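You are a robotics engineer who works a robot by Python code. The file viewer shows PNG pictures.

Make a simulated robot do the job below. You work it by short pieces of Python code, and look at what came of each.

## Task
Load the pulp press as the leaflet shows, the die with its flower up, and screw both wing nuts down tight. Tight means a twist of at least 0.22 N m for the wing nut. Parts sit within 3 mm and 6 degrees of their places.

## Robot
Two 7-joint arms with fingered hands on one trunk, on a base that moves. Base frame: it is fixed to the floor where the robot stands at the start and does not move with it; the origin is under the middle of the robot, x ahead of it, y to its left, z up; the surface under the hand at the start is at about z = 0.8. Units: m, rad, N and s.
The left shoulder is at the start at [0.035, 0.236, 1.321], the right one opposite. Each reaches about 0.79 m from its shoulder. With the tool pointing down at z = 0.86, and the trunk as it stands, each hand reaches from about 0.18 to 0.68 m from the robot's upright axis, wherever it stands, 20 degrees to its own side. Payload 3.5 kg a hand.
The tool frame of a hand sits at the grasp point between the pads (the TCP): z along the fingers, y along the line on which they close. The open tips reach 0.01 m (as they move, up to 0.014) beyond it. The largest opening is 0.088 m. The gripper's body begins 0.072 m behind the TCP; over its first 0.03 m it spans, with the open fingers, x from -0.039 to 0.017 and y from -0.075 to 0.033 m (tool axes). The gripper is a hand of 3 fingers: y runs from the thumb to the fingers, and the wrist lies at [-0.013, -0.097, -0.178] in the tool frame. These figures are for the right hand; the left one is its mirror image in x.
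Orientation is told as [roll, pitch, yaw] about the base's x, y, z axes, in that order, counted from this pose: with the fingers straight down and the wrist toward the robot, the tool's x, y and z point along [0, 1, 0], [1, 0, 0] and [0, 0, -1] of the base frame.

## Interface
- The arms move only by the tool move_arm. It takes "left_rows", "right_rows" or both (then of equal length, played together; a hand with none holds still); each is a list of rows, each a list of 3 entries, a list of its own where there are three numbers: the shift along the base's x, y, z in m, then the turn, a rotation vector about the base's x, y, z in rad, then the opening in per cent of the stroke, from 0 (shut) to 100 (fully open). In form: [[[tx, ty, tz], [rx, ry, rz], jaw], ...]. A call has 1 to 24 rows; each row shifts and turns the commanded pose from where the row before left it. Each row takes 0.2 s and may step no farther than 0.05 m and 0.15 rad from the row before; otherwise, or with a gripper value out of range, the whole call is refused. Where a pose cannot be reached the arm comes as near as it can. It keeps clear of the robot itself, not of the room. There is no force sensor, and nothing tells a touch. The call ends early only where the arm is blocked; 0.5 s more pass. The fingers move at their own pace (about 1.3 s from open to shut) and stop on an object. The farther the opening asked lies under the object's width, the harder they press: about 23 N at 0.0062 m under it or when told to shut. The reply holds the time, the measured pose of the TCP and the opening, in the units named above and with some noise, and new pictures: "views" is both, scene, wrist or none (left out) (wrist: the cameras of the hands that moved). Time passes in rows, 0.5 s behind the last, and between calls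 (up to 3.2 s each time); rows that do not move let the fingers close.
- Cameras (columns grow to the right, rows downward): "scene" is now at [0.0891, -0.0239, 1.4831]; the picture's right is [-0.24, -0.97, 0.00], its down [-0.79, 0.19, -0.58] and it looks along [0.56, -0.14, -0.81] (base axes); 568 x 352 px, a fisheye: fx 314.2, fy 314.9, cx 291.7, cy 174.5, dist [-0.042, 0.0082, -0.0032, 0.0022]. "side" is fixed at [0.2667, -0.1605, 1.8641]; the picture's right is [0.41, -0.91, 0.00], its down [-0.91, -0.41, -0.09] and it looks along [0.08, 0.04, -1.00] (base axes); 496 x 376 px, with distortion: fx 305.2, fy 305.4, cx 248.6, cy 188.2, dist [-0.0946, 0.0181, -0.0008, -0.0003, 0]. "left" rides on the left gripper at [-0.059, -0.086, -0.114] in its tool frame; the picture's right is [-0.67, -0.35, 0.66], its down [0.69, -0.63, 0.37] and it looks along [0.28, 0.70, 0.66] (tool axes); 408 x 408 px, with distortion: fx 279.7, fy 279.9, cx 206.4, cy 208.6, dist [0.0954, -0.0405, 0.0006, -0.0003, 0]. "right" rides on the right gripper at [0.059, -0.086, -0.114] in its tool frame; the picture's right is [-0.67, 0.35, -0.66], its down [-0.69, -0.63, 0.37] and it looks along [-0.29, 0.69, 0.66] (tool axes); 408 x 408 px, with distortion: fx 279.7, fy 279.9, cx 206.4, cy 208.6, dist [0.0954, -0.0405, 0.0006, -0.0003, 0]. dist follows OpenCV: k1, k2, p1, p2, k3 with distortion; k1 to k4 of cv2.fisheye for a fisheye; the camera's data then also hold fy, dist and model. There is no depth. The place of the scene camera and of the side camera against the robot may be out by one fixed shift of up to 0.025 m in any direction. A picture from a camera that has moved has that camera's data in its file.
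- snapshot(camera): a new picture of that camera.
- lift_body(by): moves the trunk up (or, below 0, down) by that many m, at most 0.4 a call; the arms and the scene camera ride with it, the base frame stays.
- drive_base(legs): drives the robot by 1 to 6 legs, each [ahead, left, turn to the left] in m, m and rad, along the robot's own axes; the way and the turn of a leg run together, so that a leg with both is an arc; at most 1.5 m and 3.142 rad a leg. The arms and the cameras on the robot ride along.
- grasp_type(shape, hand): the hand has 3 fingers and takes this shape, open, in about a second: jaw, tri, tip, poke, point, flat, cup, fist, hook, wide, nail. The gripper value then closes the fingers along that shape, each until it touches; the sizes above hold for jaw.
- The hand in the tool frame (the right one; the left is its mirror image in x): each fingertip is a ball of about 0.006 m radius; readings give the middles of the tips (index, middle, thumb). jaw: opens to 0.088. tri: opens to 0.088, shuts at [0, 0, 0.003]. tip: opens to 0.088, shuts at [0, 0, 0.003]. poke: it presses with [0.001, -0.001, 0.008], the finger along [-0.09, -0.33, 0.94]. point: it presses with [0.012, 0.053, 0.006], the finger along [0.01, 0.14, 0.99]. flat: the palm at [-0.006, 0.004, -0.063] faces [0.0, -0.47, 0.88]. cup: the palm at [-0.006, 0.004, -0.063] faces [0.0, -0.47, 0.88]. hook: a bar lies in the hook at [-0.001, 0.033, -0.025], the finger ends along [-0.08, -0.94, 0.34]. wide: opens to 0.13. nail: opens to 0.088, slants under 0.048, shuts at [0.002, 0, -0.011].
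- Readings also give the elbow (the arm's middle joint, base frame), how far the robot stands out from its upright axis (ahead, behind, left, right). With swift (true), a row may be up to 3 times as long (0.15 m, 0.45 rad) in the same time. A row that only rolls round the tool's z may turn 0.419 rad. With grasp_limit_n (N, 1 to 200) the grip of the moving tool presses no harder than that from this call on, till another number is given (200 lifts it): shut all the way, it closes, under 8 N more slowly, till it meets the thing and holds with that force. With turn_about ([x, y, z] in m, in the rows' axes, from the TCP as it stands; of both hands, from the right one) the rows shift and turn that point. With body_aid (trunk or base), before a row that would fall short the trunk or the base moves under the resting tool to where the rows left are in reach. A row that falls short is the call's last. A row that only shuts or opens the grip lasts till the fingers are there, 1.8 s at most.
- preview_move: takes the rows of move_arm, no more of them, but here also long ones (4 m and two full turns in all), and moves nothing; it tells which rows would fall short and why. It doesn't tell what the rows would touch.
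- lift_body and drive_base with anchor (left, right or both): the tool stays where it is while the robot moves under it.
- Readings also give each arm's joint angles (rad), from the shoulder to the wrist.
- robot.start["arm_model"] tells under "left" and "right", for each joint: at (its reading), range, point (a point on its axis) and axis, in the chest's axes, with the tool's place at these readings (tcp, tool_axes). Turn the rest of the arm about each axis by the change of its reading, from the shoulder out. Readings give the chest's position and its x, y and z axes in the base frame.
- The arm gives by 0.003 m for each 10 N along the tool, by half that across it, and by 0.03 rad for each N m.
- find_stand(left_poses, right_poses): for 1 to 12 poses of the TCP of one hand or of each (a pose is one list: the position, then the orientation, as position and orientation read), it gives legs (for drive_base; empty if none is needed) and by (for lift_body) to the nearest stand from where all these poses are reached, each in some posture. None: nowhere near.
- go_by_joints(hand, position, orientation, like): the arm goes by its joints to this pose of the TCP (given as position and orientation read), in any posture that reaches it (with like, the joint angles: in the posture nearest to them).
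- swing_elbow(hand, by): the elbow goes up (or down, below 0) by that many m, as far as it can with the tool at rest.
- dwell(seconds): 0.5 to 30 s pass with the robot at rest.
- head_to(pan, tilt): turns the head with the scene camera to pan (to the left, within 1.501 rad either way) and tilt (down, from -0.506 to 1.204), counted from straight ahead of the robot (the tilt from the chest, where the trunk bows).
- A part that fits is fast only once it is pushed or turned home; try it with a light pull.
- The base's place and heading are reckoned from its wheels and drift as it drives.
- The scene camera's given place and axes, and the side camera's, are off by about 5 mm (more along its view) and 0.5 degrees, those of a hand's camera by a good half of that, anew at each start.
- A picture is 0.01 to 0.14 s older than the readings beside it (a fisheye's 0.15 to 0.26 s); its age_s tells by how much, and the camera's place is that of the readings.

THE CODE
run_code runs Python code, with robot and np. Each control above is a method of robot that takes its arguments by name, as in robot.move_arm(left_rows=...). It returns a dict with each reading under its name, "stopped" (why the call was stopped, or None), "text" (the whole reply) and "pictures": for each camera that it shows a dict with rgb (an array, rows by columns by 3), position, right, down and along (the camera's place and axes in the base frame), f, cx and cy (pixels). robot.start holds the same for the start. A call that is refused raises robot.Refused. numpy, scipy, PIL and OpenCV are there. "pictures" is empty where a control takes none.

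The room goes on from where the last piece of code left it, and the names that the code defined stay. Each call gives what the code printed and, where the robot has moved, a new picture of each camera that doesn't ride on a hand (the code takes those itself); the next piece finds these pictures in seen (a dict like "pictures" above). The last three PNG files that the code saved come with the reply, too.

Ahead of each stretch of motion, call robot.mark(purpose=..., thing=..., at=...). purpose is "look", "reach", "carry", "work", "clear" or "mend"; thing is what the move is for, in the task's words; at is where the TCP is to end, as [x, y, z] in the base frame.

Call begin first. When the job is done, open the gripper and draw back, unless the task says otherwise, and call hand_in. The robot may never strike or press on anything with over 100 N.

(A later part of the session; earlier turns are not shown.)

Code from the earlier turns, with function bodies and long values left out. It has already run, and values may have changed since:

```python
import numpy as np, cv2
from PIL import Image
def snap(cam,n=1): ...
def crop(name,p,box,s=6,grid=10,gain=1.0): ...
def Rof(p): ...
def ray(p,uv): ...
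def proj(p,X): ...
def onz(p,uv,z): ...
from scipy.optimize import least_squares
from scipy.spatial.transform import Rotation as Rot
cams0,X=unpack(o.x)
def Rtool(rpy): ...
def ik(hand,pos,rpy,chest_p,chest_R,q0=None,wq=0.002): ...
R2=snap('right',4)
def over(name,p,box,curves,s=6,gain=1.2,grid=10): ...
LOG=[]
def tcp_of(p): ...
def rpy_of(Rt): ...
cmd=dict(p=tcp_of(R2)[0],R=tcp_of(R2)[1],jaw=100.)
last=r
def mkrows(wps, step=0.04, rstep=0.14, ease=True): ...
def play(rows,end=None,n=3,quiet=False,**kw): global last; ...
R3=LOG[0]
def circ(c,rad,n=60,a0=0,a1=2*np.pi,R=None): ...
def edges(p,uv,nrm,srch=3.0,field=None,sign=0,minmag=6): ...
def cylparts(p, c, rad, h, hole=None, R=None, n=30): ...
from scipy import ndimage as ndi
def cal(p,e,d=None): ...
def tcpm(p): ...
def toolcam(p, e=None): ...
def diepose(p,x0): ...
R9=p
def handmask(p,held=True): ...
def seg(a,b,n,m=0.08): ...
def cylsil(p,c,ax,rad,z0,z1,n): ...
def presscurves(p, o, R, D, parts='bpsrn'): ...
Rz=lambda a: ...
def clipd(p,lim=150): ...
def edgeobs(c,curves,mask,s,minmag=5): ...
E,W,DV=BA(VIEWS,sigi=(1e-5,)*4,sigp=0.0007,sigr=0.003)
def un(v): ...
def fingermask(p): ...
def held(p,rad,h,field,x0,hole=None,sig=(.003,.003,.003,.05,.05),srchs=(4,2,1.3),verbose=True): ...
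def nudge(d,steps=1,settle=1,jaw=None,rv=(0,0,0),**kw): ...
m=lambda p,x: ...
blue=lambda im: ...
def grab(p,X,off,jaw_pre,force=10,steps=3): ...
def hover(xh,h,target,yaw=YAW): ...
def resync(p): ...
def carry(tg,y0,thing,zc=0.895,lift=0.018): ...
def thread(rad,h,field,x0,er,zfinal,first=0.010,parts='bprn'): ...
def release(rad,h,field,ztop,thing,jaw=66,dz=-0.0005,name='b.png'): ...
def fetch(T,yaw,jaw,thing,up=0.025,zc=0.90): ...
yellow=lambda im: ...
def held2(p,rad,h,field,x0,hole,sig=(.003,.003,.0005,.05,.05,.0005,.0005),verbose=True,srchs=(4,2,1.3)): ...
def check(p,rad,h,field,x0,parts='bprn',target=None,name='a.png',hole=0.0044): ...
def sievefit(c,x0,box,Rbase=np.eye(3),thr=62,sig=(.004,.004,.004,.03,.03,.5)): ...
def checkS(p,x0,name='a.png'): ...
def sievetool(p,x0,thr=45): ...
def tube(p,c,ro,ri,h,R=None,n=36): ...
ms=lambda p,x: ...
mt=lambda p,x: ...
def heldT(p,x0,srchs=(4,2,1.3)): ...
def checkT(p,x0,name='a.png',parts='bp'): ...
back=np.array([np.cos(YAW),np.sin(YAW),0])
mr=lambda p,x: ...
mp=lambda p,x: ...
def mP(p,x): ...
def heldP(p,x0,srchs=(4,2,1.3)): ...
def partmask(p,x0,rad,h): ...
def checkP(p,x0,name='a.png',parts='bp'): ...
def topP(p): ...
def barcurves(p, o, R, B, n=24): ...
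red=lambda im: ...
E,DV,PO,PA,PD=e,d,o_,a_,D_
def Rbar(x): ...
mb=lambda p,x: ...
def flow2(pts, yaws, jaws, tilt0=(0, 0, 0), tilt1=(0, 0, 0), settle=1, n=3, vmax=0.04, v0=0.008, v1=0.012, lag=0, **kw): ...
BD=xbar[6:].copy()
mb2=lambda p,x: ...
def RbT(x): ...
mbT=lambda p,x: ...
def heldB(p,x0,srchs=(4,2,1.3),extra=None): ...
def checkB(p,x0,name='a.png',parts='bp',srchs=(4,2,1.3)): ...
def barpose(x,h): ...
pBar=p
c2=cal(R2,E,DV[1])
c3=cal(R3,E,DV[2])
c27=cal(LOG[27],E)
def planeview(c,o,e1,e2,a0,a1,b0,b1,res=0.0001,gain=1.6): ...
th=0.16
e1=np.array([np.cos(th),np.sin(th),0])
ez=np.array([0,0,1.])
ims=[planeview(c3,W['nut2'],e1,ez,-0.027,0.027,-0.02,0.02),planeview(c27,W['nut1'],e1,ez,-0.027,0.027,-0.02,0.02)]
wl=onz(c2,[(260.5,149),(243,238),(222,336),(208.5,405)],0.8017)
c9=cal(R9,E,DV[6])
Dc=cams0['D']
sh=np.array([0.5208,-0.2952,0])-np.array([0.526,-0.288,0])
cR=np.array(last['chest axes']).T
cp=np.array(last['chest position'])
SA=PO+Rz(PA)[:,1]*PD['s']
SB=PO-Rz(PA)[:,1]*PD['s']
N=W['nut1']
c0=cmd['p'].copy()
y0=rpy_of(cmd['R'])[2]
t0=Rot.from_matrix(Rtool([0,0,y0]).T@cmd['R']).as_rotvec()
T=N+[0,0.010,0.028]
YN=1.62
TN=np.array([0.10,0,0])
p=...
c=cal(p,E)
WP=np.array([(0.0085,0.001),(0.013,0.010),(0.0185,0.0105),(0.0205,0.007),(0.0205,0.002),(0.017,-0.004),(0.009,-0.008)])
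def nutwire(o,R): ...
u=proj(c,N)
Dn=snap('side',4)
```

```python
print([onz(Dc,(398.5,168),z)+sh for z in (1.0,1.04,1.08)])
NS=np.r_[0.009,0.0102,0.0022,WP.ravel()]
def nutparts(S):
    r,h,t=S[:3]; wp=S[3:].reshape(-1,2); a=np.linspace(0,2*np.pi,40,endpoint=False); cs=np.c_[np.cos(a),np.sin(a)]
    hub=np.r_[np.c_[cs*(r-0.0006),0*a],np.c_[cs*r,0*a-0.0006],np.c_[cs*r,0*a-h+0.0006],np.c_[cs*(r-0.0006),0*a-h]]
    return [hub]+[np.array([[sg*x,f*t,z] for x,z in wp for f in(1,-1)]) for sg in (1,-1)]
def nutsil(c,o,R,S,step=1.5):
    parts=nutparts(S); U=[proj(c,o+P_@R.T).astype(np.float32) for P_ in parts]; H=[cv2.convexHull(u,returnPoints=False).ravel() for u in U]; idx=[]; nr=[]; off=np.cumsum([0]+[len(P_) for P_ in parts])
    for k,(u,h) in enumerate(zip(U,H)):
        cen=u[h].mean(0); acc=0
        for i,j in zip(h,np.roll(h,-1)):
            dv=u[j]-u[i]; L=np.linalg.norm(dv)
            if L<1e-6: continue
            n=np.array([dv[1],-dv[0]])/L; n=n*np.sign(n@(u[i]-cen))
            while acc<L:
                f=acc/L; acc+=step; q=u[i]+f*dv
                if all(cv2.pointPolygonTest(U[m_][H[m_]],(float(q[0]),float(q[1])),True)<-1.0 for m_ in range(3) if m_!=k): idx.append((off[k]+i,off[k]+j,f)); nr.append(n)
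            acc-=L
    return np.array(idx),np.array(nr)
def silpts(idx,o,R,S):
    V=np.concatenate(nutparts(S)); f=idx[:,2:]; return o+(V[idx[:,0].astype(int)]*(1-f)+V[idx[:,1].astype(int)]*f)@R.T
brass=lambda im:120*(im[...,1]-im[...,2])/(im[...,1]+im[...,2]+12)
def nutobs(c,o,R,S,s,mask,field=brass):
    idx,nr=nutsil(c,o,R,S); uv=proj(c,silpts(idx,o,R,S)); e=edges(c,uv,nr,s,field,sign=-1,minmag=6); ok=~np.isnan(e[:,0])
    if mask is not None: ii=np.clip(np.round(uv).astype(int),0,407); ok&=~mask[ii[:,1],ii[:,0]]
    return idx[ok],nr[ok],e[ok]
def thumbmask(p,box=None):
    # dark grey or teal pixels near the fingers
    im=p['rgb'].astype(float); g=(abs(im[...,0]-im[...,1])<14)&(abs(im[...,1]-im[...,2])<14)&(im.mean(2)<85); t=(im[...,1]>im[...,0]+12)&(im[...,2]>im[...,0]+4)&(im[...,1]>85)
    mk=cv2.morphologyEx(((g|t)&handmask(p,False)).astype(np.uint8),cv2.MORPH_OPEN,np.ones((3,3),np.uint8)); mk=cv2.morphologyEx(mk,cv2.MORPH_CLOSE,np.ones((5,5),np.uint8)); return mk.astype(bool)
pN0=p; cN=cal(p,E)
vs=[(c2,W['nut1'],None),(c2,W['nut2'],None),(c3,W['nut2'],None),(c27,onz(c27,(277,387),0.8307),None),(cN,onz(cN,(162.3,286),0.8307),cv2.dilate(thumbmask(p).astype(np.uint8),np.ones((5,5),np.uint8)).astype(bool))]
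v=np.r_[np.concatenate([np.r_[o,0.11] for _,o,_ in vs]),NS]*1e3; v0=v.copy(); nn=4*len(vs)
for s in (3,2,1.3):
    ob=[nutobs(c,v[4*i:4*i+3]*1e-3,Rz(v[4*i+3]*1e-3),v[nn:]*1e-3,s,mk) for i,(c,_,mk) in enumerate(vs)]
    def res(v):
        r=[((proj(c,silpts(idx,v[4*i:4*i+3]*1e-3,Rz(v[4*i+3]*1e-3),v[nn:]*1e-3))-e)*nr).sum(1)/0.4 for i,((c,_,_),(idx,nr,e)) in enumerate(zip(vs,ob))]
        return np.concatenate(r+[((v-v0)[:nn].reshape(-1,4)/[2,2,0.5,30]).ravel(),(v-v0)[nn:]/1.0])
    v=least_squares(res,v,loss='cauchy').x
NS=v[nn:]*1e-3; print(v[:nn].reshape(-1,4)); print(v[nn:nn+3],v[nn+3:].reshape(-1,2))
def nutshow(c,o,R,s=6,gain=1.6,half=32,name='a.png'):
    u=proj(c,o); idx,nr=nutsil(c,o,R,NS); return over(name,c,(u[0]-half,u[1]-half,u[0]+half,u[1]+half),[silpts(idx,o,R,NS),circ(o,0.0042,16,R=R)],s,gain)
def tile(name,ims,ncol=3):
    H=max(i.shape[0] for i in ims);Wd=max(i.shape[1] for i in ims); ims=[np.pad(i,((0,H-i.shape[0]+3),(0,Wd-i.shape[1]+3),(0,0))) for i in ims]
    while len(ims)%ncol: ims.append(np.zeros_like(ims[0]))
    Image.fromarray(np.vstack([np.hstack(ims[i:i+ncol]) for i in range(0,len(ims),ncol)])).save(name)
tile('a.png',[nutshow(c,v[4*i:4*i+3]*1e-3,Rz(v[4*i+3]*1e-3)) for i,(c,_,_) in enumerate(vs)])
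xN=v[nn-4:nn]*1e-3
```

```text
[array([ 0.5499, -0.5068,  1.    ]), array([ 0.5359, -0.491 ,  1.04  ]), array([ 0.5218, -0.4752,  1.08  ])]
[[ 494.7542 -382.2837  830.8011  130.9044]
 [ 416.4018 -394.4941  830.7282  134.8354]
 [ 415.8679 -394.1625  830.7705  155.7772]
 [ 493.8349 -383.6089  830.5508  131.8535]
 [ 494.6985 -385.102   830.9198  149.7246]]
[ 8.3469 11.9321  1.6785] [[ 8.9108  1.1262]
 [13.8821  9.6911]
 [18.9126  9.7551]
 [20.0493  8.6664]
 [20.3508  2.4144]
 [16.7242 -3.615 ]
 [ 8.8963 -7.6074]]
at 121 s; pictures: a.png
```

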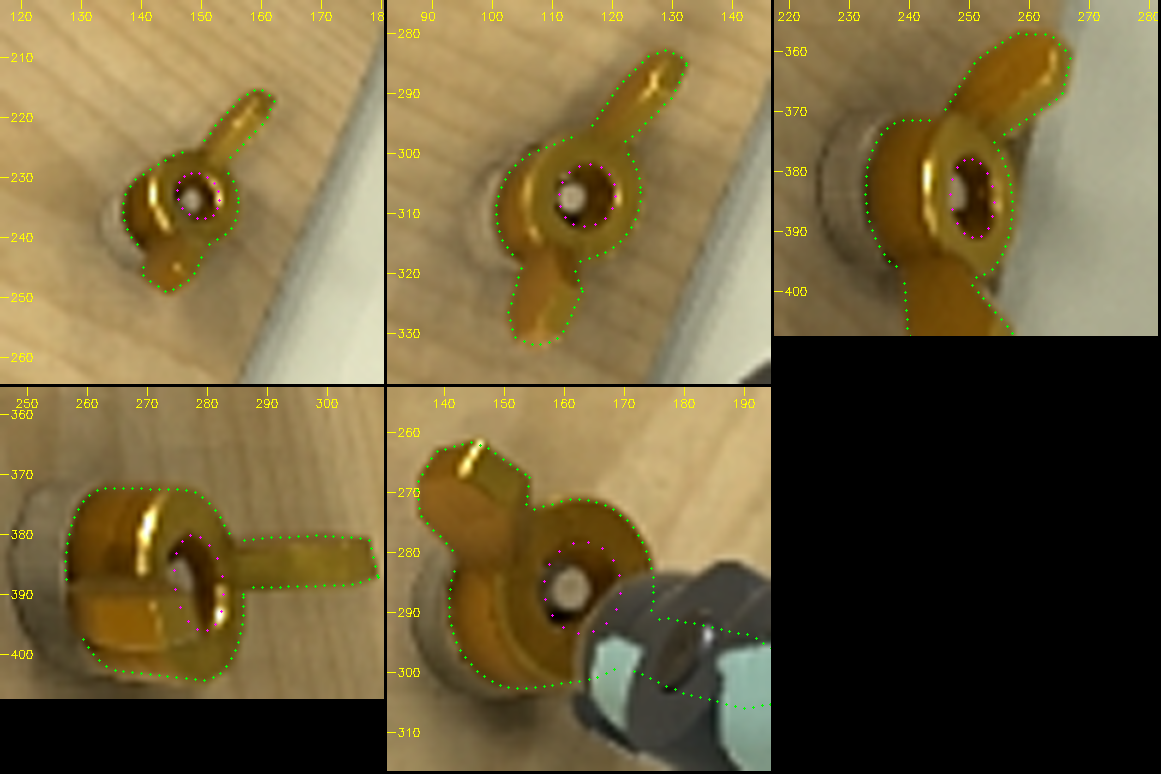

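```python
def fitnut(c,o0,R0_,mask,sig=(.002,.002,.002,.05,.05,.1),srchs=(4,2.5,1.5),field=brass,hole=True,verbose=True):
    x=np.r_[o0,0,0,0.]; x0=x.copy(); RR=lambda x:Rot.from_rotvec(x[3:6]).as_matrix()@R0_
    for s in srchs:
        idx,nr,e=nutobs(c,x[:3],RR(x),NS,s,mask,field)
        o=least_squares(lambda x:np.r_[((proj(c,silpts(idx,x[:3],RR(x),NS))-e)*nr).sum(1)/0.4,(x-x0)/np.array(sig)],x,loss='cauchy',x_scale=[.001]*3+[.02]*3); x=o.x
    R=RR(x)
    if verbose: print('nut',x[:3],'axis',R[:,2],'wing',round(float(np.arctan2(R[1,0],R[0,0])),3),'n',len(e),'med',round(float(np.median(abs(o.fun[:-6])))*0.4,2))
    return x[:3],R
dil=lambda m,k=5:cv2.dilate(m.astype(np.uint8),np.ones((k,k),np.uint8)).astype(bool)
oN,RN=fitnut(cN,xN[:3],Rz(0.14),dil(thumbmask(p)),sig=(.003,.003,.003,.005,.005,.03))
oN=xN[:3]+0.5*(oN-xN[:3])
tp,Rt=tcp_of(p); Rn=Rz(0.07)@Rt; d=oN-Rn@np.array([-0.0015,0.0,-0.0028])-tp; print(d)
robot.mark(purpose='reach',thing='wing nut',at=list(map(float,tp+d)))
rows=[[[float(d[0]*0.6),float(d[1]*0.6),-0.001],[0,0,0.04],38],[[float(d[0]*0.4),float(d[1]*0.4),-0.004],[0,0,0.03],38]]+[[[0,0,float((d[2]+0.005)*f)],[0,0,0],38] for f in(0.42,0.38,0.2)]+[[[0,0,0],[0,0,0],38]]
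p=play(rows); tc=toolcam(p)
tp,Rt=tcp_of(p); oT,RT=fitnut(tc,Rt.T@(oN-tp),Rt.T@RN,dil(thumbmask(p)),sig=(.002,.002,.001,.01,.01,.03))
nutshow(tc,oT,RT,8,1.6,half=55);
```

```text
nut [ 0.4946 -0.3853  0.8313] axis [0.0012 0.0005 1.    ] wing 0.151 n 70 med 0.11
[ 0.0009 -0.0135 -0.0281]
#61 t=122.2 tcp [ 0.4927 -0.3844  0.831 ] rpy [0.0057 0.0998 1.6903] cmd-meas mm [ 2.1 -0.8 -0.3] w 0.0339 tips [[0.0052, 0.0225, 0.0032], [-0.009, 0.0223, 0.0027], [-0.0001, -0.0229, 0.0026]]
   q [-0.209, 1.194, 0.468, 1.361, 2.431, -2.007, -0.997] elbow [0.2288, -0.4346, 1.0308] chest [0.0054, 0.0379, 1.1291]
nut [-0.0011 -0.0002 -0.0003] axis [-0.0034 -0.105  -0.9945] wing 3.109 n 102 med 0.18
at 122 s; pictures: scene, side, a.png
```

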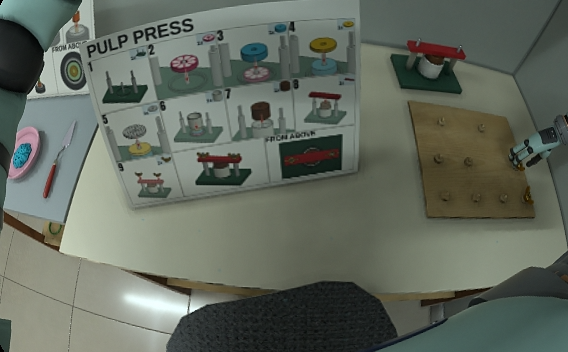

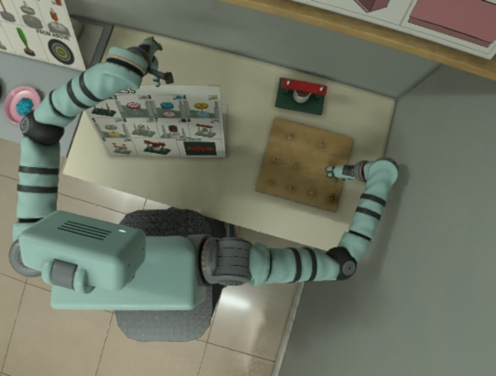

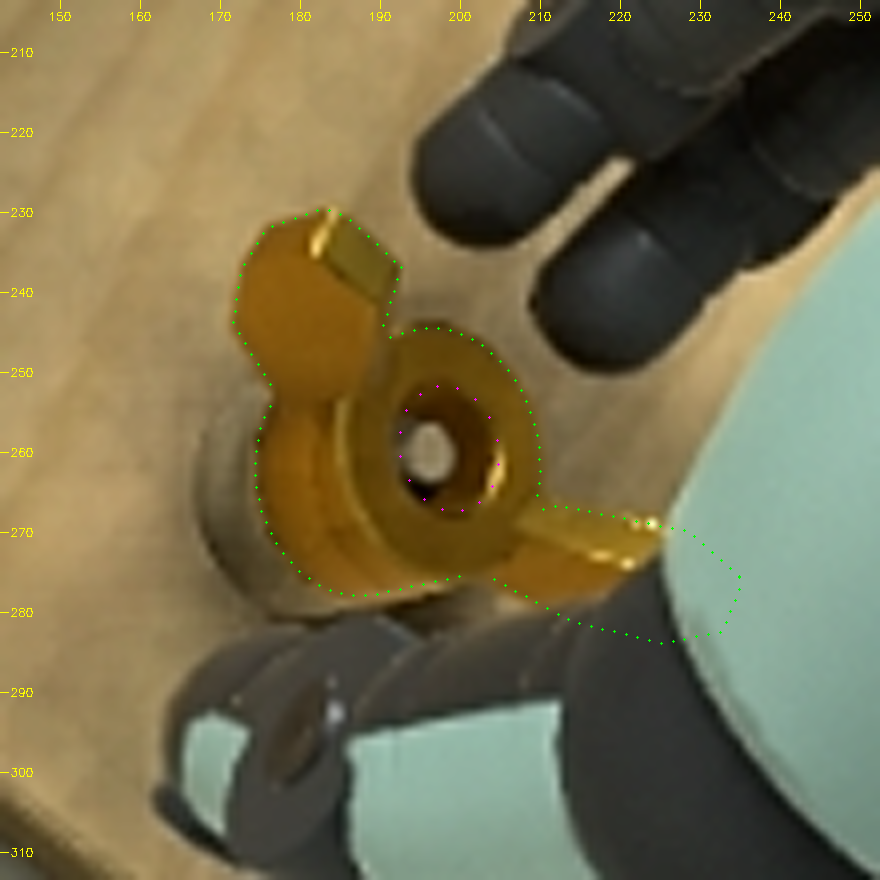

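```python
p=play([[[0,0,-0.003],[0,0,0],28],[[0,0,0],[0,0,0],0]],grasp_limit_n=12); tc=toolcam(p)
oT,RT=fitnut(tc,oT+[0,0,-0.003],RT,dil(thumbmask(p)),sig=(.002,.002,.001,.05,.05,.1))
nutshow(tc,oT,RT,8,1.6,half=55);
```

```text
#62 t=124.2 tcp [ 0.4924 -0.3856  0.8299] rpy [0.0034 0.1023 1.6899] cmd-meas mm [ 2.3  0.4 -2.2] w 0.0106 tips [[0.0052, 0.0097, 0.003], [-0.009, 0.0119, 0.0027], [0.0001, -0.011, 0.0021]]
   q [-0.208, 1.189, 0.464, 1.358, 2.424, -2.005, -1.004] elbow [0.2276, -0.4343, 1.0287] chest [0.0051, 0.0381, 1.1291]
nut [-0.0023 -0.0011 -0.0033] axis [-0.0299 -0.081  -0.9963] wing 3.022 n 25 med 0.16
at 124 s; pictures: scene, side, a.png
```

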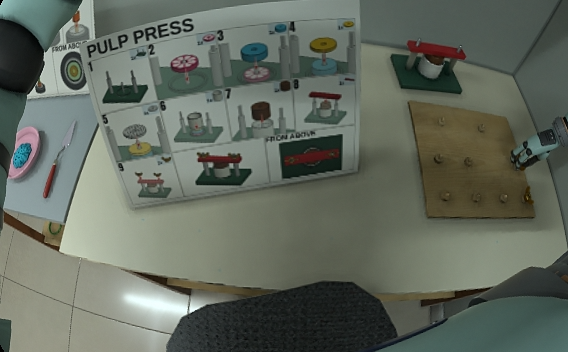

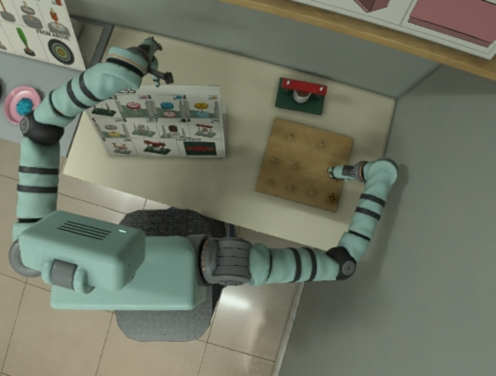

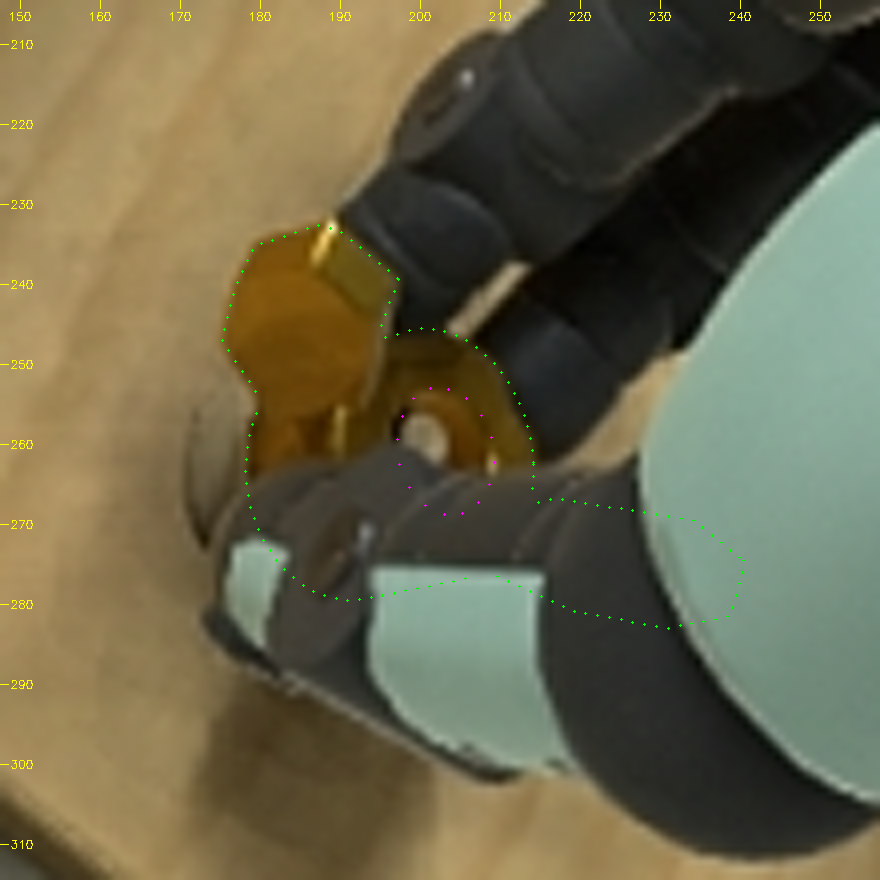

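```python
def thumbonly(p):
    m=thumbmask(p); m2=np.zeros_like(m); m2[256:]=m[256:]; m2[:256,216:]=m[:256,216:]
    im=p['rgb'].astype(float); 
    lab,n=ndi.label(m2&(im.mean(2)>36)); 
    keep=lab==lab[295,230]
    return dil(ndi.binary_fill_holes(keep),5)
def heldN(p,o0,R0_,sig=(.002,.002,.0007,.05,.05,.1)):
    return fitnut(toolcam(p),o0,R0_,thumbonly(p),sig=sig)
oT,RT=heldN(p,oT,RT)
robot.mark(purpose='carry',thing='wing nut',at=list(map(float,SA+[0,0,0.12])))
p=play([[[0,0,0.004],[0,0,0],0],[[0,0,0.006],[0,0,0],0],[[0,0.001,0.008],[0,0,0],0]])
o1_,R1_=heldN(p,oT,RT); nutshow(toolcam(p),o1_,R1_,8,1.6,half=55,name='b.png')
def nutpose(oT,RT,S,h,yaw):
    # hand pose with the nut upright, its underside at height h over the base
    ax=RT[:,2]; R=Rtool([0,0,yaw]); a=R@ax; rv=np.cross(a,[0,0,1.]); rv*=np.arcsin(np.linalg.norm(rv))/(np.linalg.norm(rv)+1e-12); Rt=Rot.from_rotvec(rv).as_matrix()@R
    return S+[0,0,h+NS[1]]-Rt@oT,Rt
def split(Rt):
    y=rpy_of(Rt)[2]; return y,Rot.from_matrix(Rtool([0,0,y]).T@Rt).as_rotvec()
if np.linalg.norm(o1_-oT)<0.002 and R1_[:,2]@RT[:,2]>0.99:
    oT,RT=o1_,R1_; resync(p); c0=cmd['p'].copy(); y0,t0=split(cmd['R'])
    tg,Rtg=nutpose(oT,RT,SA,0.113,1.15); y1,t1=split(Rtg); print(tg,y1,t1)
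    p=flow2([c0+[0.004,0.015,0.025],(0.57,-0.27,0.915),tg+[-0.045,-0.035,0.008],tg+[-0.004,-0.003,0.003],tg],[y0,1.4,y1,y1,y1],[0]*5,tilt0=t0,tilt1=t1,v0=0.012,v1=0.006)
    crop('a.png',p,(0,0,408,408),2.5,grid=20,gain=1.3)
```

```text
numpy/_core/fromnumeric.py:3860: RuntimeWarning: Mean of empty slice.
  return _methods._mean(a, axis=axis, dtype=dtype,
numpy/_core/_methods.py:144: RuntimeWarning: invalid value encountered in scalar divide
  ret = ret.dtype.type(ret / rcount)
nut [-0.0023 -0.0011 -0.0033] axis [-0.0299 -0.081  -0.9963] wing 3.022 n 0 med nan
#63 t=125.2 tcp [ 0.4924 -0.383   0.8482] rpy [0.0028 0.1013 1.691 ] cmd-meas mm [ 2.3 -1.3 -2.5] w 0.0105 tips [[0.0046, 0.0086, 0.003], [-0.009, 0.0119, 0.0027], [0.0004, -0.0121, 0.0021]]
   q [-0.236, 1.227, 0.49, 1.382, 2.47, -2.012, -0.972] elbow [0.2275, -0.4389, 1.0412] chest [0.0052, 0.038, 1.1291]
nut [-0.0023 -0.0011 -0.0033] axis [-0.0299 -0.081  -0.9963] wing 3.022 n 0 med nan
[ 0.702  -0.1034  0.9387] 1.1487814240429186 [ 0.081  -0.03   -0.0012]
#64 t=128.1 tcp [ 0.7036 -0.1029  0.9401] rpy [-0.0258  0.0802  1.153 ] cmd-meas mm [-1.6 -0.4 -1.4] w 0.0105 tips [[0.0051, 0.0085, 0.0028], [-0.0102, 0.0118, 0.003], [0.0012, -0.0106, 0.0021]]
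   q [0.944, 1.105, -0.325, 1.175, 1.963, -1.658, -0.162] elbow [0.4138, -0.2872, 1.0603] chest [0.0064, 0.0397, 1.1282]
at 128 s; pictures: scene, side, b.png, a.png
```

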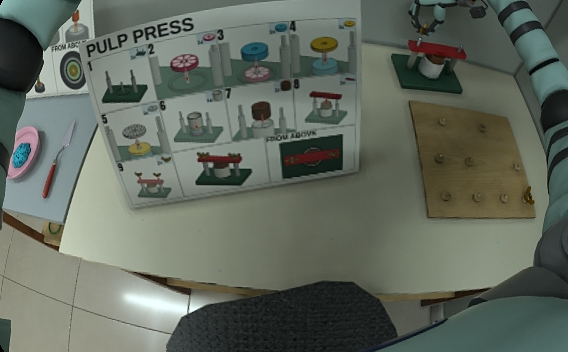

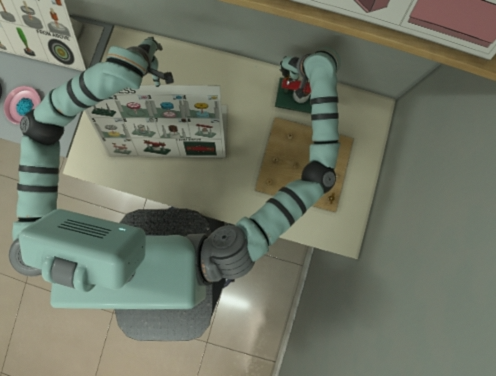

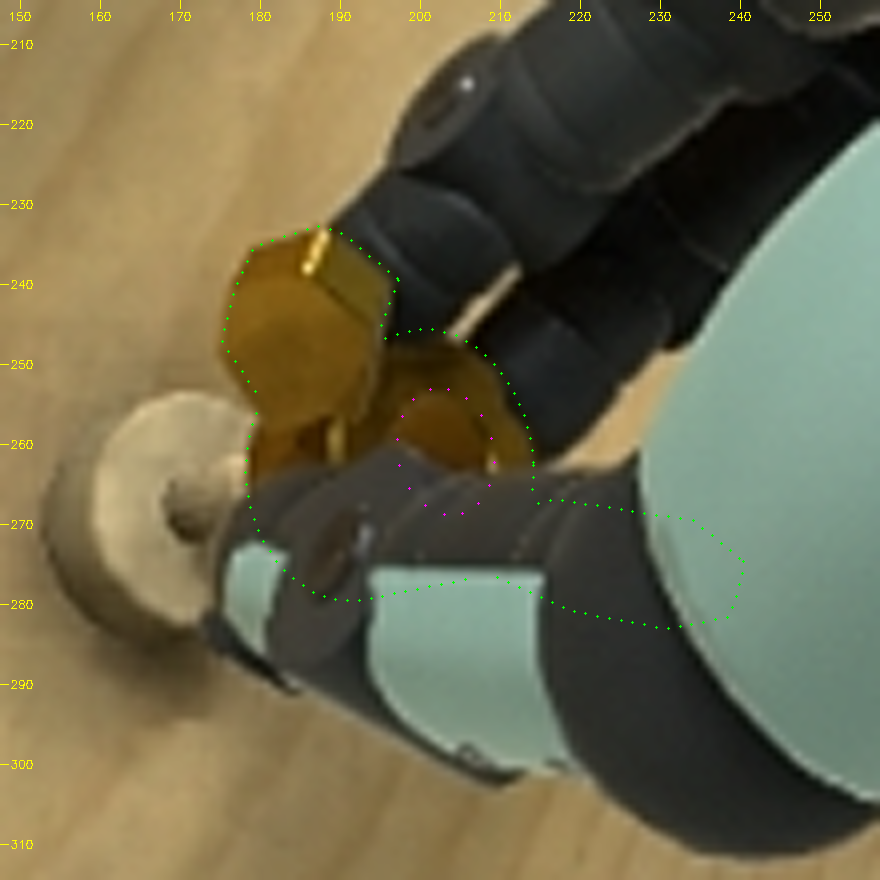

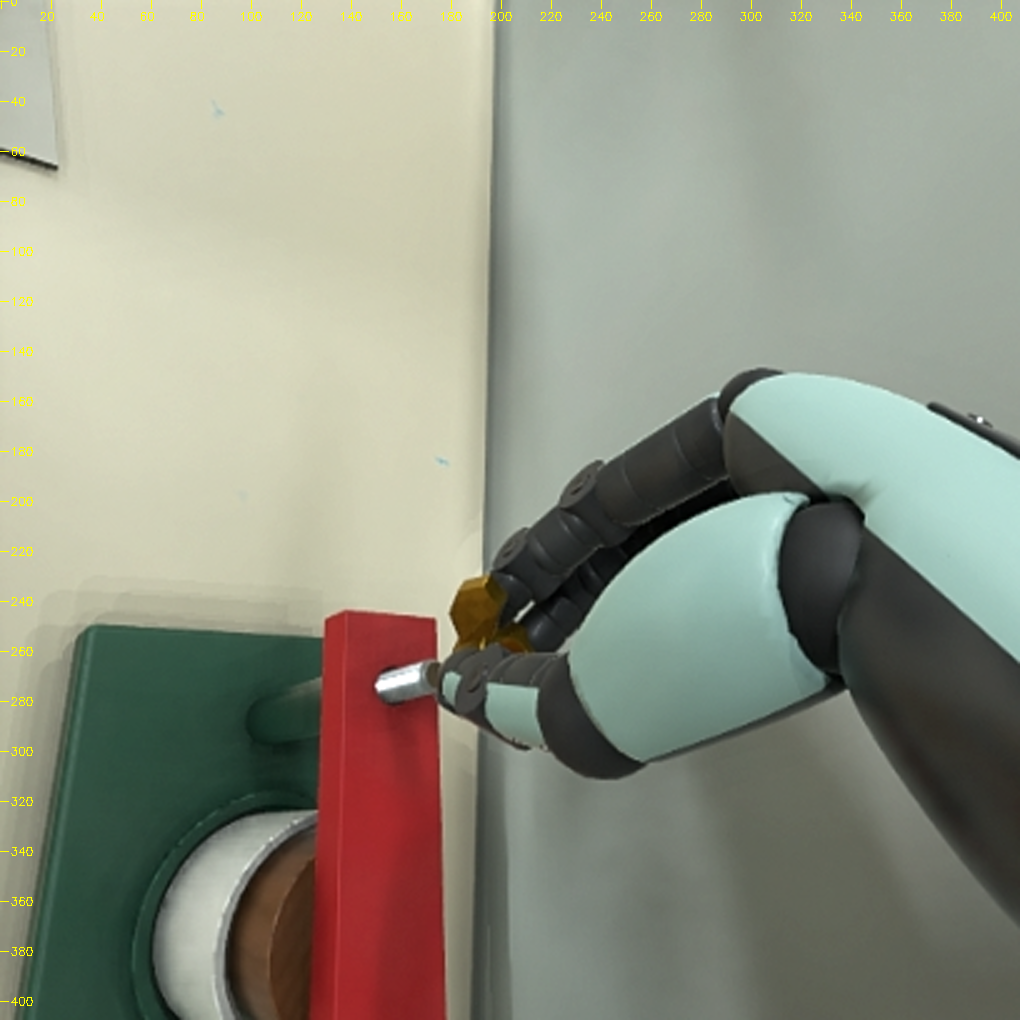

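```python
def thumbonly(p,y0=262):
    m=np.zeros((408,408),np.uint8); cv2.fillPoly(m,[np.int32([(170,275),(176,y0),(190,y0-2),(198,y0-4),(205,y0-1),(226,y0-2),(230,240),(300,200),(300,330),(170,330)])],1); return m.astype(bool)
q=snap('right',8); q['rd']=last
crop('a.png',q,(140,215,240,300),10,gain=1.6)
Sn=snap('scene',8); crop('b.png',Sn,(395,0,470,70),12,gain=1.5);
```

```text
at 128 s; pictures: a.png, b.png
```

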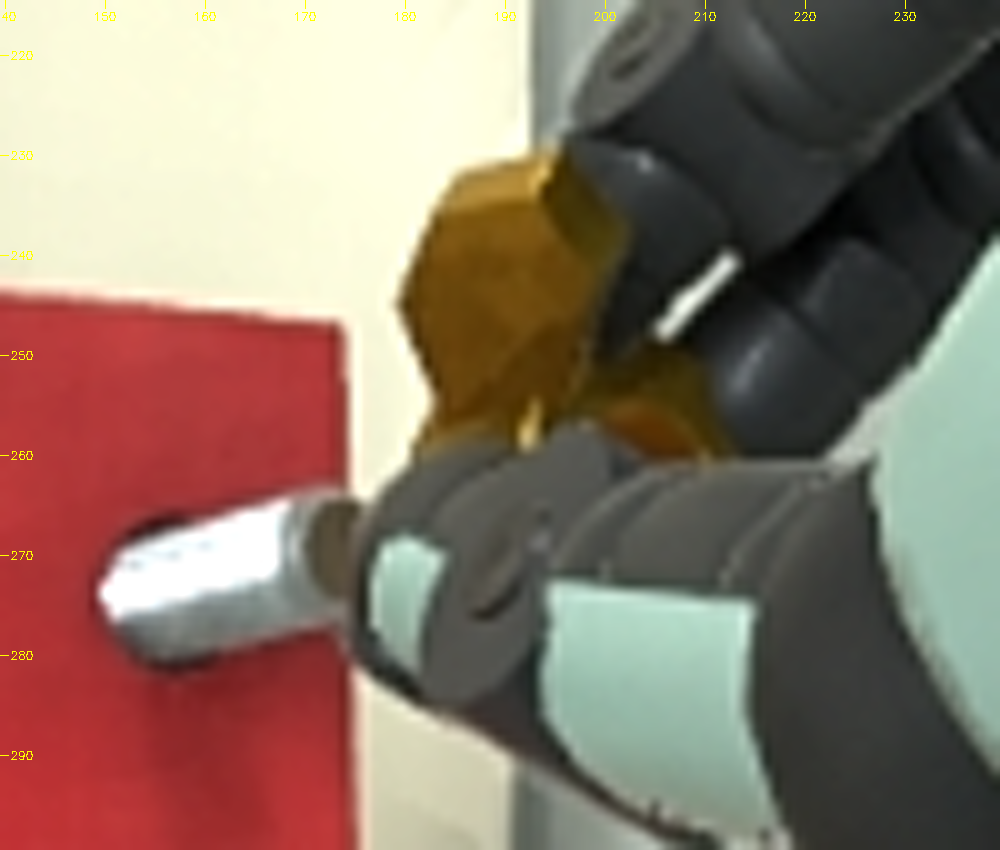

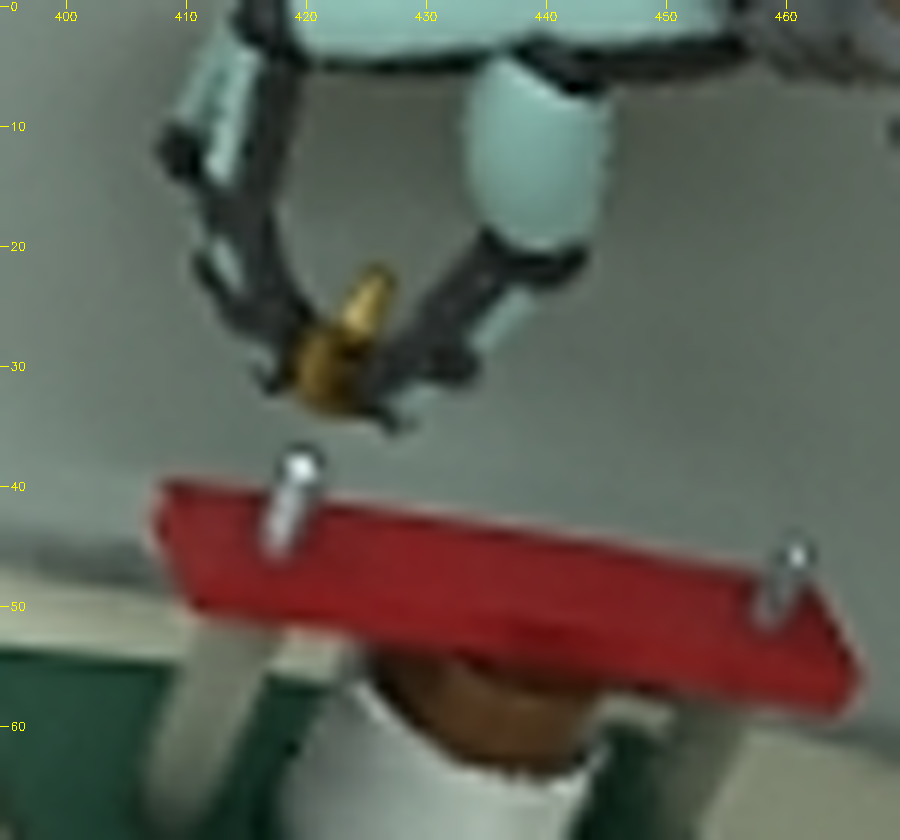

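```python
def thumbonly(p,y0=None):
    im=p['rgb'].astype(float)
    # the thumb's upper outline: grey-brown and lighter than the fingers
    g=(abs(im[...,0]-im[...,1])<9)&(im[...,0]-im[...,2]>-2)&(im[...,0]-im[...,2]<14)&(im.mean(2)>36)&(im.mean(2)<75)
    m=np.zeros((408,408),bool); m[252:330,165:240]=g[252:330,165:240]; m=ndi.binary_opening(m,np.ones((2,2)))
    m=np.maximum.accumulate(m,axis=0); m[:,224:]=True
    return dil(m,3)
def heldN(p,o0,R0_,sig=(.002,.002,.001,.15,.15,.15),srchs=(5,3,2,1.5)):
    return fitnut(toolcam(p),o0,R0_,thumbonly(p),sig=sig,srchs=srchs)
ims=[]; res_=[]
o_,R_=np.array([-0.0023,-0.0011,-0.0033]),RT
for qq in (LOG[62],LOG[63],q):
    o_,R_=heldN(qq,o_,R_); res_.append((o_,R_)); ims.append(nutshow(toolcam(qq),o_,R_,7,1.8,half=36))
mm=q['rgb'].copy(); mm[thumbonly(q)]//=3; ims.append(crop('b.png',mm,(166,225,238,297),7,gain=1.8))
tile('a.png',ims,2)
```

```text
nut [-0.0023 -0.0008 -0.0034] axis [-0.0089 -0.0065 -0.9999] wing 3.015 n 59 med 0.26
nut [-0.0015 -0.0035 -0.0061] axis [ 0.0044 -0.024  -0.9997] wing 3.023 n 61 med 0.26
nut [-0.0071  0.0028  0.0038] axis [-0.0528 -0.1601 -0.9857] wing -3.07 n 50 med 0.37
at 128 s; pictures: b.png, a.png
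```

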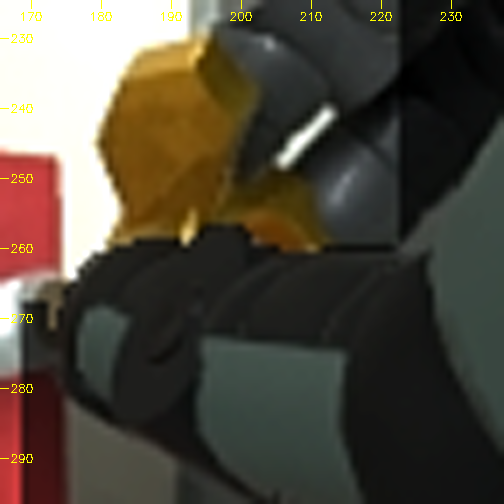

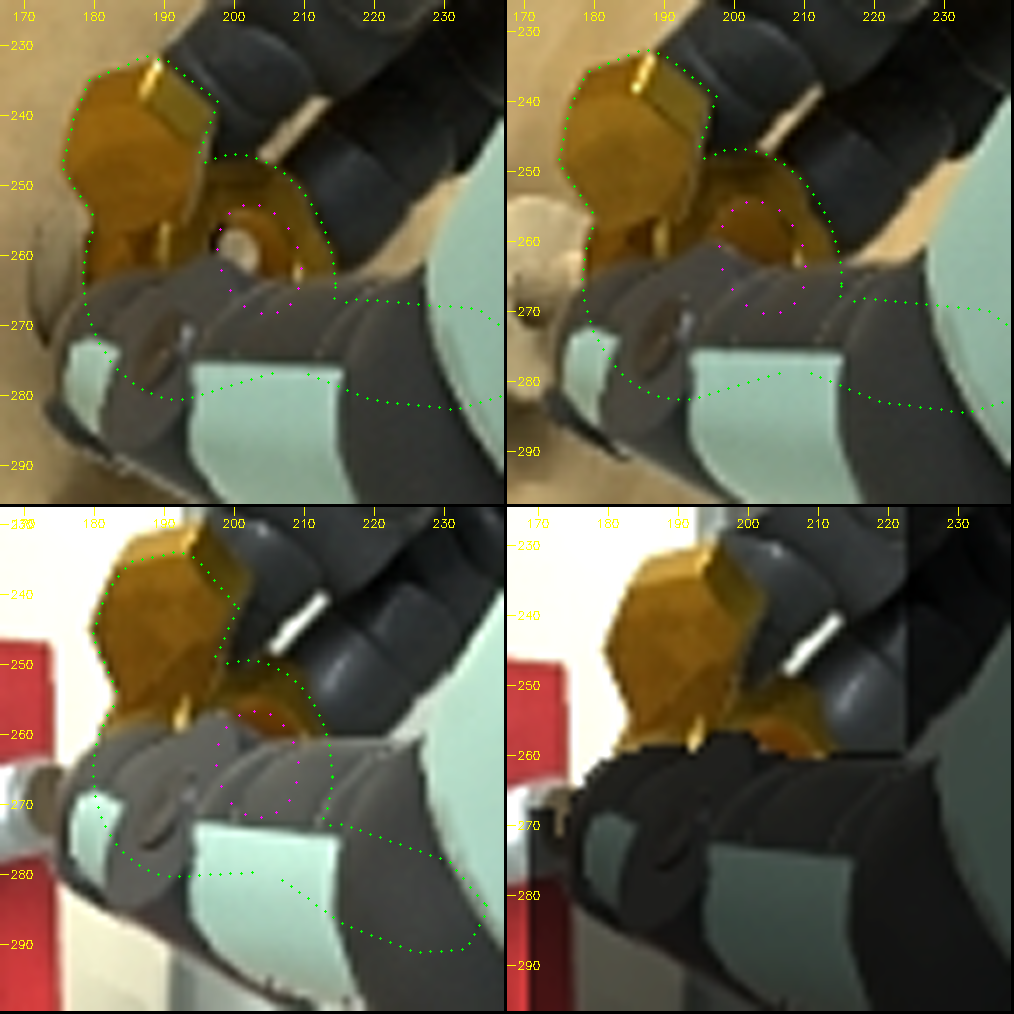

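```python
wp=NS[3:].reshape(-1,2); tw=NS[2]
def pnpnut(p,pts,arcs,o0,R0_,cen=(-0.002,-0.0005,0.003),sc=(0.0015,0.001,0.002)):
    tc=toolcam(p); RR=lambda x:Rot.from_rotvec(x[3:6]).as_matrix()@R0_
    def f(x):
        R=RR(x); r=[(proj(tc,x[:3]+R@np.array(X))-u)/0.5 for X,u in pts]
        for rad,us in arcs:
            for u in us:
                d=ray(tc,u); t=((x[:3]-tc['position'])@R[:,2])/(d@R[:,2]); r.append([(np.linalg.norm(tc['position']+t*d-x[:3])-rad)/0.0004])
        r.append((x[:3]-R[:,2]*0.006-cen)/np.array(sc)); r.append(x[3:]/0.4)
        return np.concatenate(r)
    o=least_squares(f,np.r_[o0,0,0,0],x_scale=[.001]*3+[.02]*3); R=RR(o.x); cov=np.linalg.inv(o.jac.T@o.jac)
    print('top',o.x[:3],'axis',R[:,2],'wing',R[:,0],'cost',round(o.cost,1),'sd',np.sqrt(np.diag(cov))); return o.x[:3],R
Rn0=np.diag([1,-1,-1.])   # nut x = tool x; nut +y = toward the thumb
pts=[((wp[1,0],tw,wp[1,1]),(199.2,240.5)),((wp[1,0],-tw,wp[1,1]),(202.5,237.3)),((0.0195,tw,0.0096),(193.5,234.3)),((0.0195,-tw,0.0096),(195.1,228.8)),((wp[4,0],tw,wp[4,1]),(183.5,235.7)),((wp[4,0],-tw,wp[4,1]),(185.3,232)),((wp[5,0],tw,wp[5,1]),(179.3,244.8)),((wp[6,0],tw,wp[6,1]),(183.2,255.5))]
oT,RT=pnpnut(q,pts,[(0.0082,[(207,249),(210.5,254),(213,260)]),(0.0043,[(203,254.5),(209,260)])],[-0.002,-0.001,-0.003],Rn0)
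im=nutshow(toolcam(q),oT,RT,8,1.6,half=40)
tp,Rt=tcpm(p); print('world axis',Rt@RT[:,2])
# scene view, shifted onto the stud
Sc=dict(Sn); uA=proj(Sc,SA+[0,0,0.098]); print(uA,proj(Sc,SB+[0,0,0.098]))
def nutverts(o,R): 
    return [circ(o,NS[0],24,R=R),circ(o-R[:,2]*NS[1],NS[0],24,R=R)]+[np.concatenate([seg(o+R@[sg*a[0],0,a[1]],o+R@[sg*b[0],0,b[1]],3,0.15) for a,b in zip(wp[:-1],wp[1:])]) for sg in(1,-1)]
du=np.array([419.6,38.2])-uA
im2=over('b.png',Sn,(405,12,440,48),[proj(Sc,k)+du for k in nutverts(tp+Rt@oT-[0,0,0.001],Rt@RT)],18,1.6)
tile('a.png',[im,im2],2)
```

```text
top [-0.0041  0.0003 -0.0011] axis [-0.0853  0.0312 -0.9959] wing [ 0.9952  0.0502 -0.0837] cost 12.6 sd [0.0004 0.0007 0.0008 0.0187 0.0122 0.0216]
world axis [0.0995 0.0778 0.992 ]
[419.9192  39.5717] [461.856   47.0135]
at 128 s; pictures: b.png, a.png
```

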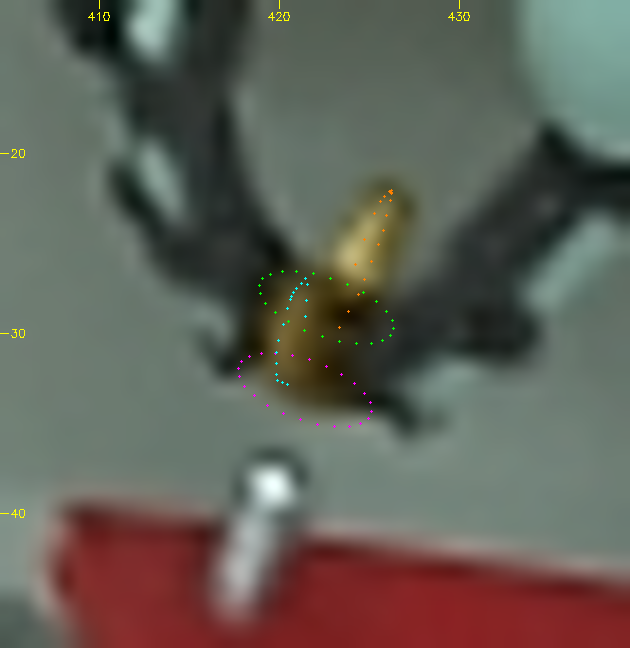

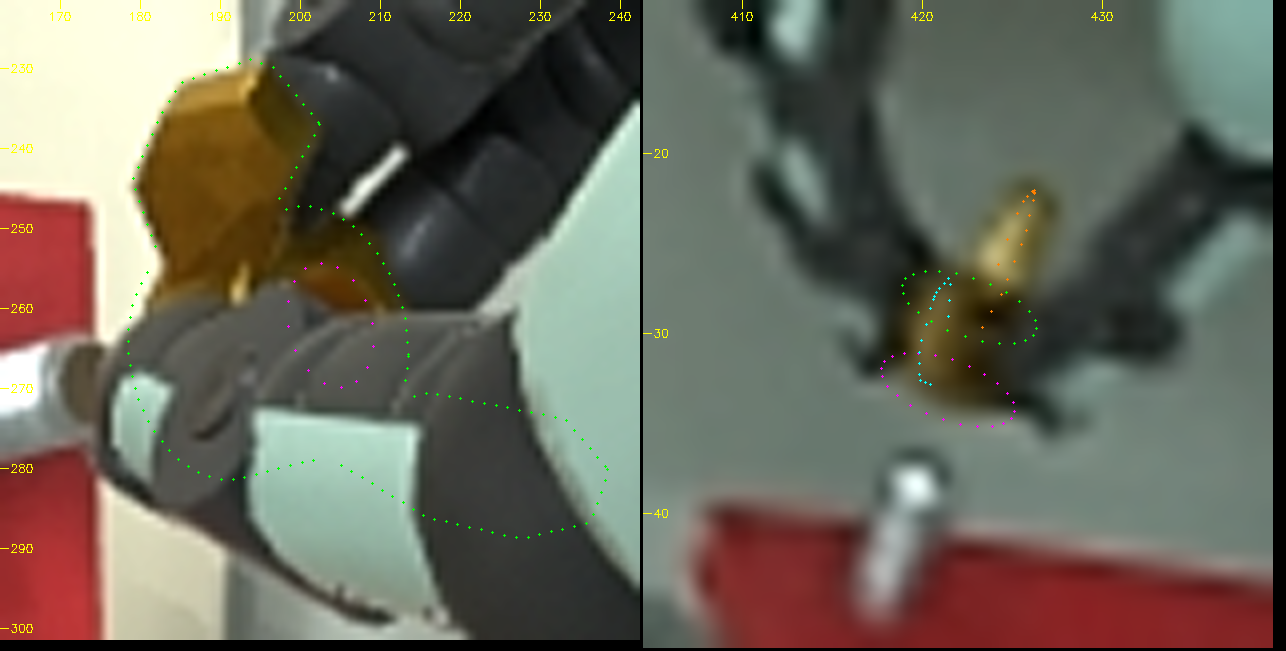

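```python
def nutcurves(c,o,R,sg=1):
    X=lambda i,f:o+R@[sg*wv[i,0],sg*f*tw,wv[i,1]]
    near=1 if sg*(R.T@(c['position']-o))[1]>0 else -1
    out=[seg(X(i,near),X(j,near),5,0.2) for i,j in[(3,4),(4,5)]]+[seg(X(i,-near),X(j,-near),5,0.2) for i,j in[(0,1),(1,2),(2,3)]]+[seg(X(3,1),X(3,-1),3,0.25)]
    d=R.T@(c['position']-o); a=np.arctan2(d[1],d[0])
    out.append(circ(o-R[:,2]*(NS[1]-0.0004),NS[0]-0.0001,14,a-1.4,a+1.4,R)); out.append(circ(o,NS[0]-0.0002,14,a+1.7,a+4.6,R)); out.append(circ(o,0.0043,10,a+1.7,a+4.6,R))
    return out
wv=np.array([wp[0],wp[1],(0.0197,0.0097),wp[4],wp[5],wp[6]])
def heldN(p,o0,R0_,srchs=(2.5,1.5,1.2),cen=(-0.002,-0.0005,0.003),sc=(0.002,0.001,0.002),sr=0.15):
    tc=toolcam(p); RR=lambda x:Rot.from_rotvec(x[3:6]).as_matrix()@R0_; x=np.r_[o0,0,0,0]; mk=thumbonly(p)
    tb=dict(tc); lum=p['rgb'].astype(float); tb['rgb']=np.dstack([brass(lum),brass(lum),np.minimum(lum[...,1],110)*0.7])
    for s in srchs:
        cs=nutcurves(tc,x[:3],RR(x)); e,nr,ok=edgeobs(tb,cs,mk,s,minmag=4); w=np.concatenate([np.full(len(k),0.4 if i<7 else 0.9) for i,k in enumerate(cs)])
        def f(x):
            R=RR(x); z=(((proj(tc,np.concatenate(nutcurves(tc,x[:3],R)))-e)*nr).sum(1)/w)[ok]
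            return np.r_[np.sign(z)*np.sqrt(np.log1p(z*z)),(x[:3]-R[:,2]*0.006-cen)/np.array(sc),x[3:]/sr]
        o=least_squares(lambda y:f(y*[.001,.001,.001,.02,.02,.02]),x/[.001,.001,.001,.02,.02,.02],method='lm'); x=o.x*[.001,.001,.001,.02,.02,.02]
    R=RR(x); print('nut top',x[:3],'axis',R[:,2],'wing',R[:,0],'bottom',x[:3]-R[:,2]*NS[1],'n',ok.sum(),'cost',round(o.cost,1)); return x[:3],R
def showN(p,o,R,name='a.png',s=8):
    tc=toolcam(p); return over(name,tc,(160,220,230,290),nutcurves(tc,o,R),s,1.7)
oT,RT=heldN(q,oT,RT); i1=showN(q,oT,RT)
o2_,R2_=heldN(LOG[62],np.array([-0.0023,-0.0011,-0.0033]),Rot.from_rotvec([-0.08,0.03,-0.1]).as_matrix()@Rn0); i2=showN(LOG[62],o2_,R2_)
tile('a.png',[i1,i2],2)
BARO=PO+[0.0002,0.0003,0.0676+0.012]; BARR=Rz(PA+np.pi/2)
def topcurves(c,studs=(1,-1),zs=(0.082,0.096)):
    out=presscurves(c,PO,Rz(PA),PD,'b')+[k for k in barcurves(c,BARO,BARR,BD) if len(k)!=16]
    for sg in studs: out+=cylsil(c,PO+Rz(PA)[:,1]*PD['s']*sg,np.array([0,0,1.]),0.0039,zs[0],zs[1],10)
    out+=cylparts(c,PO+[0,0,0.0448],0.0282,0,None,None,n=24)
    return out
def locate2(p,srchs=(5,3,1.5),studs=(1,-1),extra=None,name='b.png',box=(0,170,300,408)):
    mask=handmask(p,False); mask=mask|(extra if extra is not None else False); d=np.zeros(6); pc=clipd(p,170)
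    def cv_(c): return topcurves(c,studs)[:-1]
    for s in srchs:
        c=cal(pc,E,d*1e-3); cs=cv_(c); ee,nr,ok=edgeobs(c,cs,mask,s)
        occ=np.zeros((408,408),np.uint8); cor=np.array([BARO+BARR@[a*0.077,b*0.016,z] for a in(1,-1) for b in(1,-1) for z in(0.002,-0.014)])
        for P_ in (cor,np.concatenate([circ(PO,0.031),circ(PO+[0,0,0.068],0.03)])):
            P_=P_[(P_-c['position'])@c['along']>0.03]; cv2.fillPoly(occ,[cv2.convexHull(np.int32(np.clip(proj(c,P_),-2000,2000)))],1)
        uv=np.clip(np.round(proj(c,np.concatenate(cs))).astype(int),0,407); nb=sum(len(k) for k in cs[:4]); ok[:nb]&=occ[uv[:nb,1],uv[:nb,0]]==0
        ok&=(np.concatenate(cs)-c['position'])@c['along']>0.05
        def res(d):
            c=cal(p,E,d*1e-3); z=(((proj(c,np.concatenate(cv_(c)))-ee)*nr).sum(1))[ok]/(0.4 if s<2 else 0.8)
            return np.r_[np.sign(z)*np.sqrt(np.log1p(z*z))*0.7,d[:3]/1.5,d[3:]/2.5]
        o=least_squares(res,d,method='lm'); d=o.x
    c=cal(p,E,d*1e-3); tc=toolcam(p); Rt=Rof(c)@Rof(tc).T; tp=c['position']-Rt@tc['position']
    print('locate2 d',np.round(d,1),'n',ok.sum(),'cost',round(o.cost,1),'tcp',tp,'rpy',rpy_of(Rt),'minus reading mm',np.round((tp-tcpm(p)[0])*1e3,1))
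    p['loc']=(c,tp,Rt)
    if name: over(name,c,box,cv_(c)+[circ(S_+[0,0,0.098],0.0032,16) for S_ in(SA,SB)],3.5,1.2)
    return c,tp,Rt
c,tp,Rt=locate2(q)
print('nut bottom - stud foot',(tp+Rt@(oT-RT[:,2]*NS[1])-SA)*1e3,'axis',Rt@RT[:,2])
```

```text
nut top [-0.0045 -0.0003 -0.0019] axis [-0.0345  0.0079 -0.9994] wing [ 0.9967  0.0741 -0.0338] bottom [-0.0041 -0.0004  0.01  ] n 41 cost 6.6
nut top [-0.0027 -0.0003 -0.0024] axis [-0.0123  0.005  -0.9999] wing [ 0.9935 -0.1134 -0.0128] bottom [-0.0025 -0.0004  0.0095] n 50 cost 10.9
locate2 d [-0.9 -0.5  1.  -0.3  0.2  0.6] n 98 cost 4.2 tcp [ 0.7033 -0.1022  0.939 ] rpy [-0.0256  0.08    1.1523] minus reading mm [-0.1  0.9 -0.7]
nut bottom - stud foot [  3.1127  -0.1255 112.0149] axis [0.0438 0.0767 0.9961]
at 128 s; pictures: a.png, b.png
```

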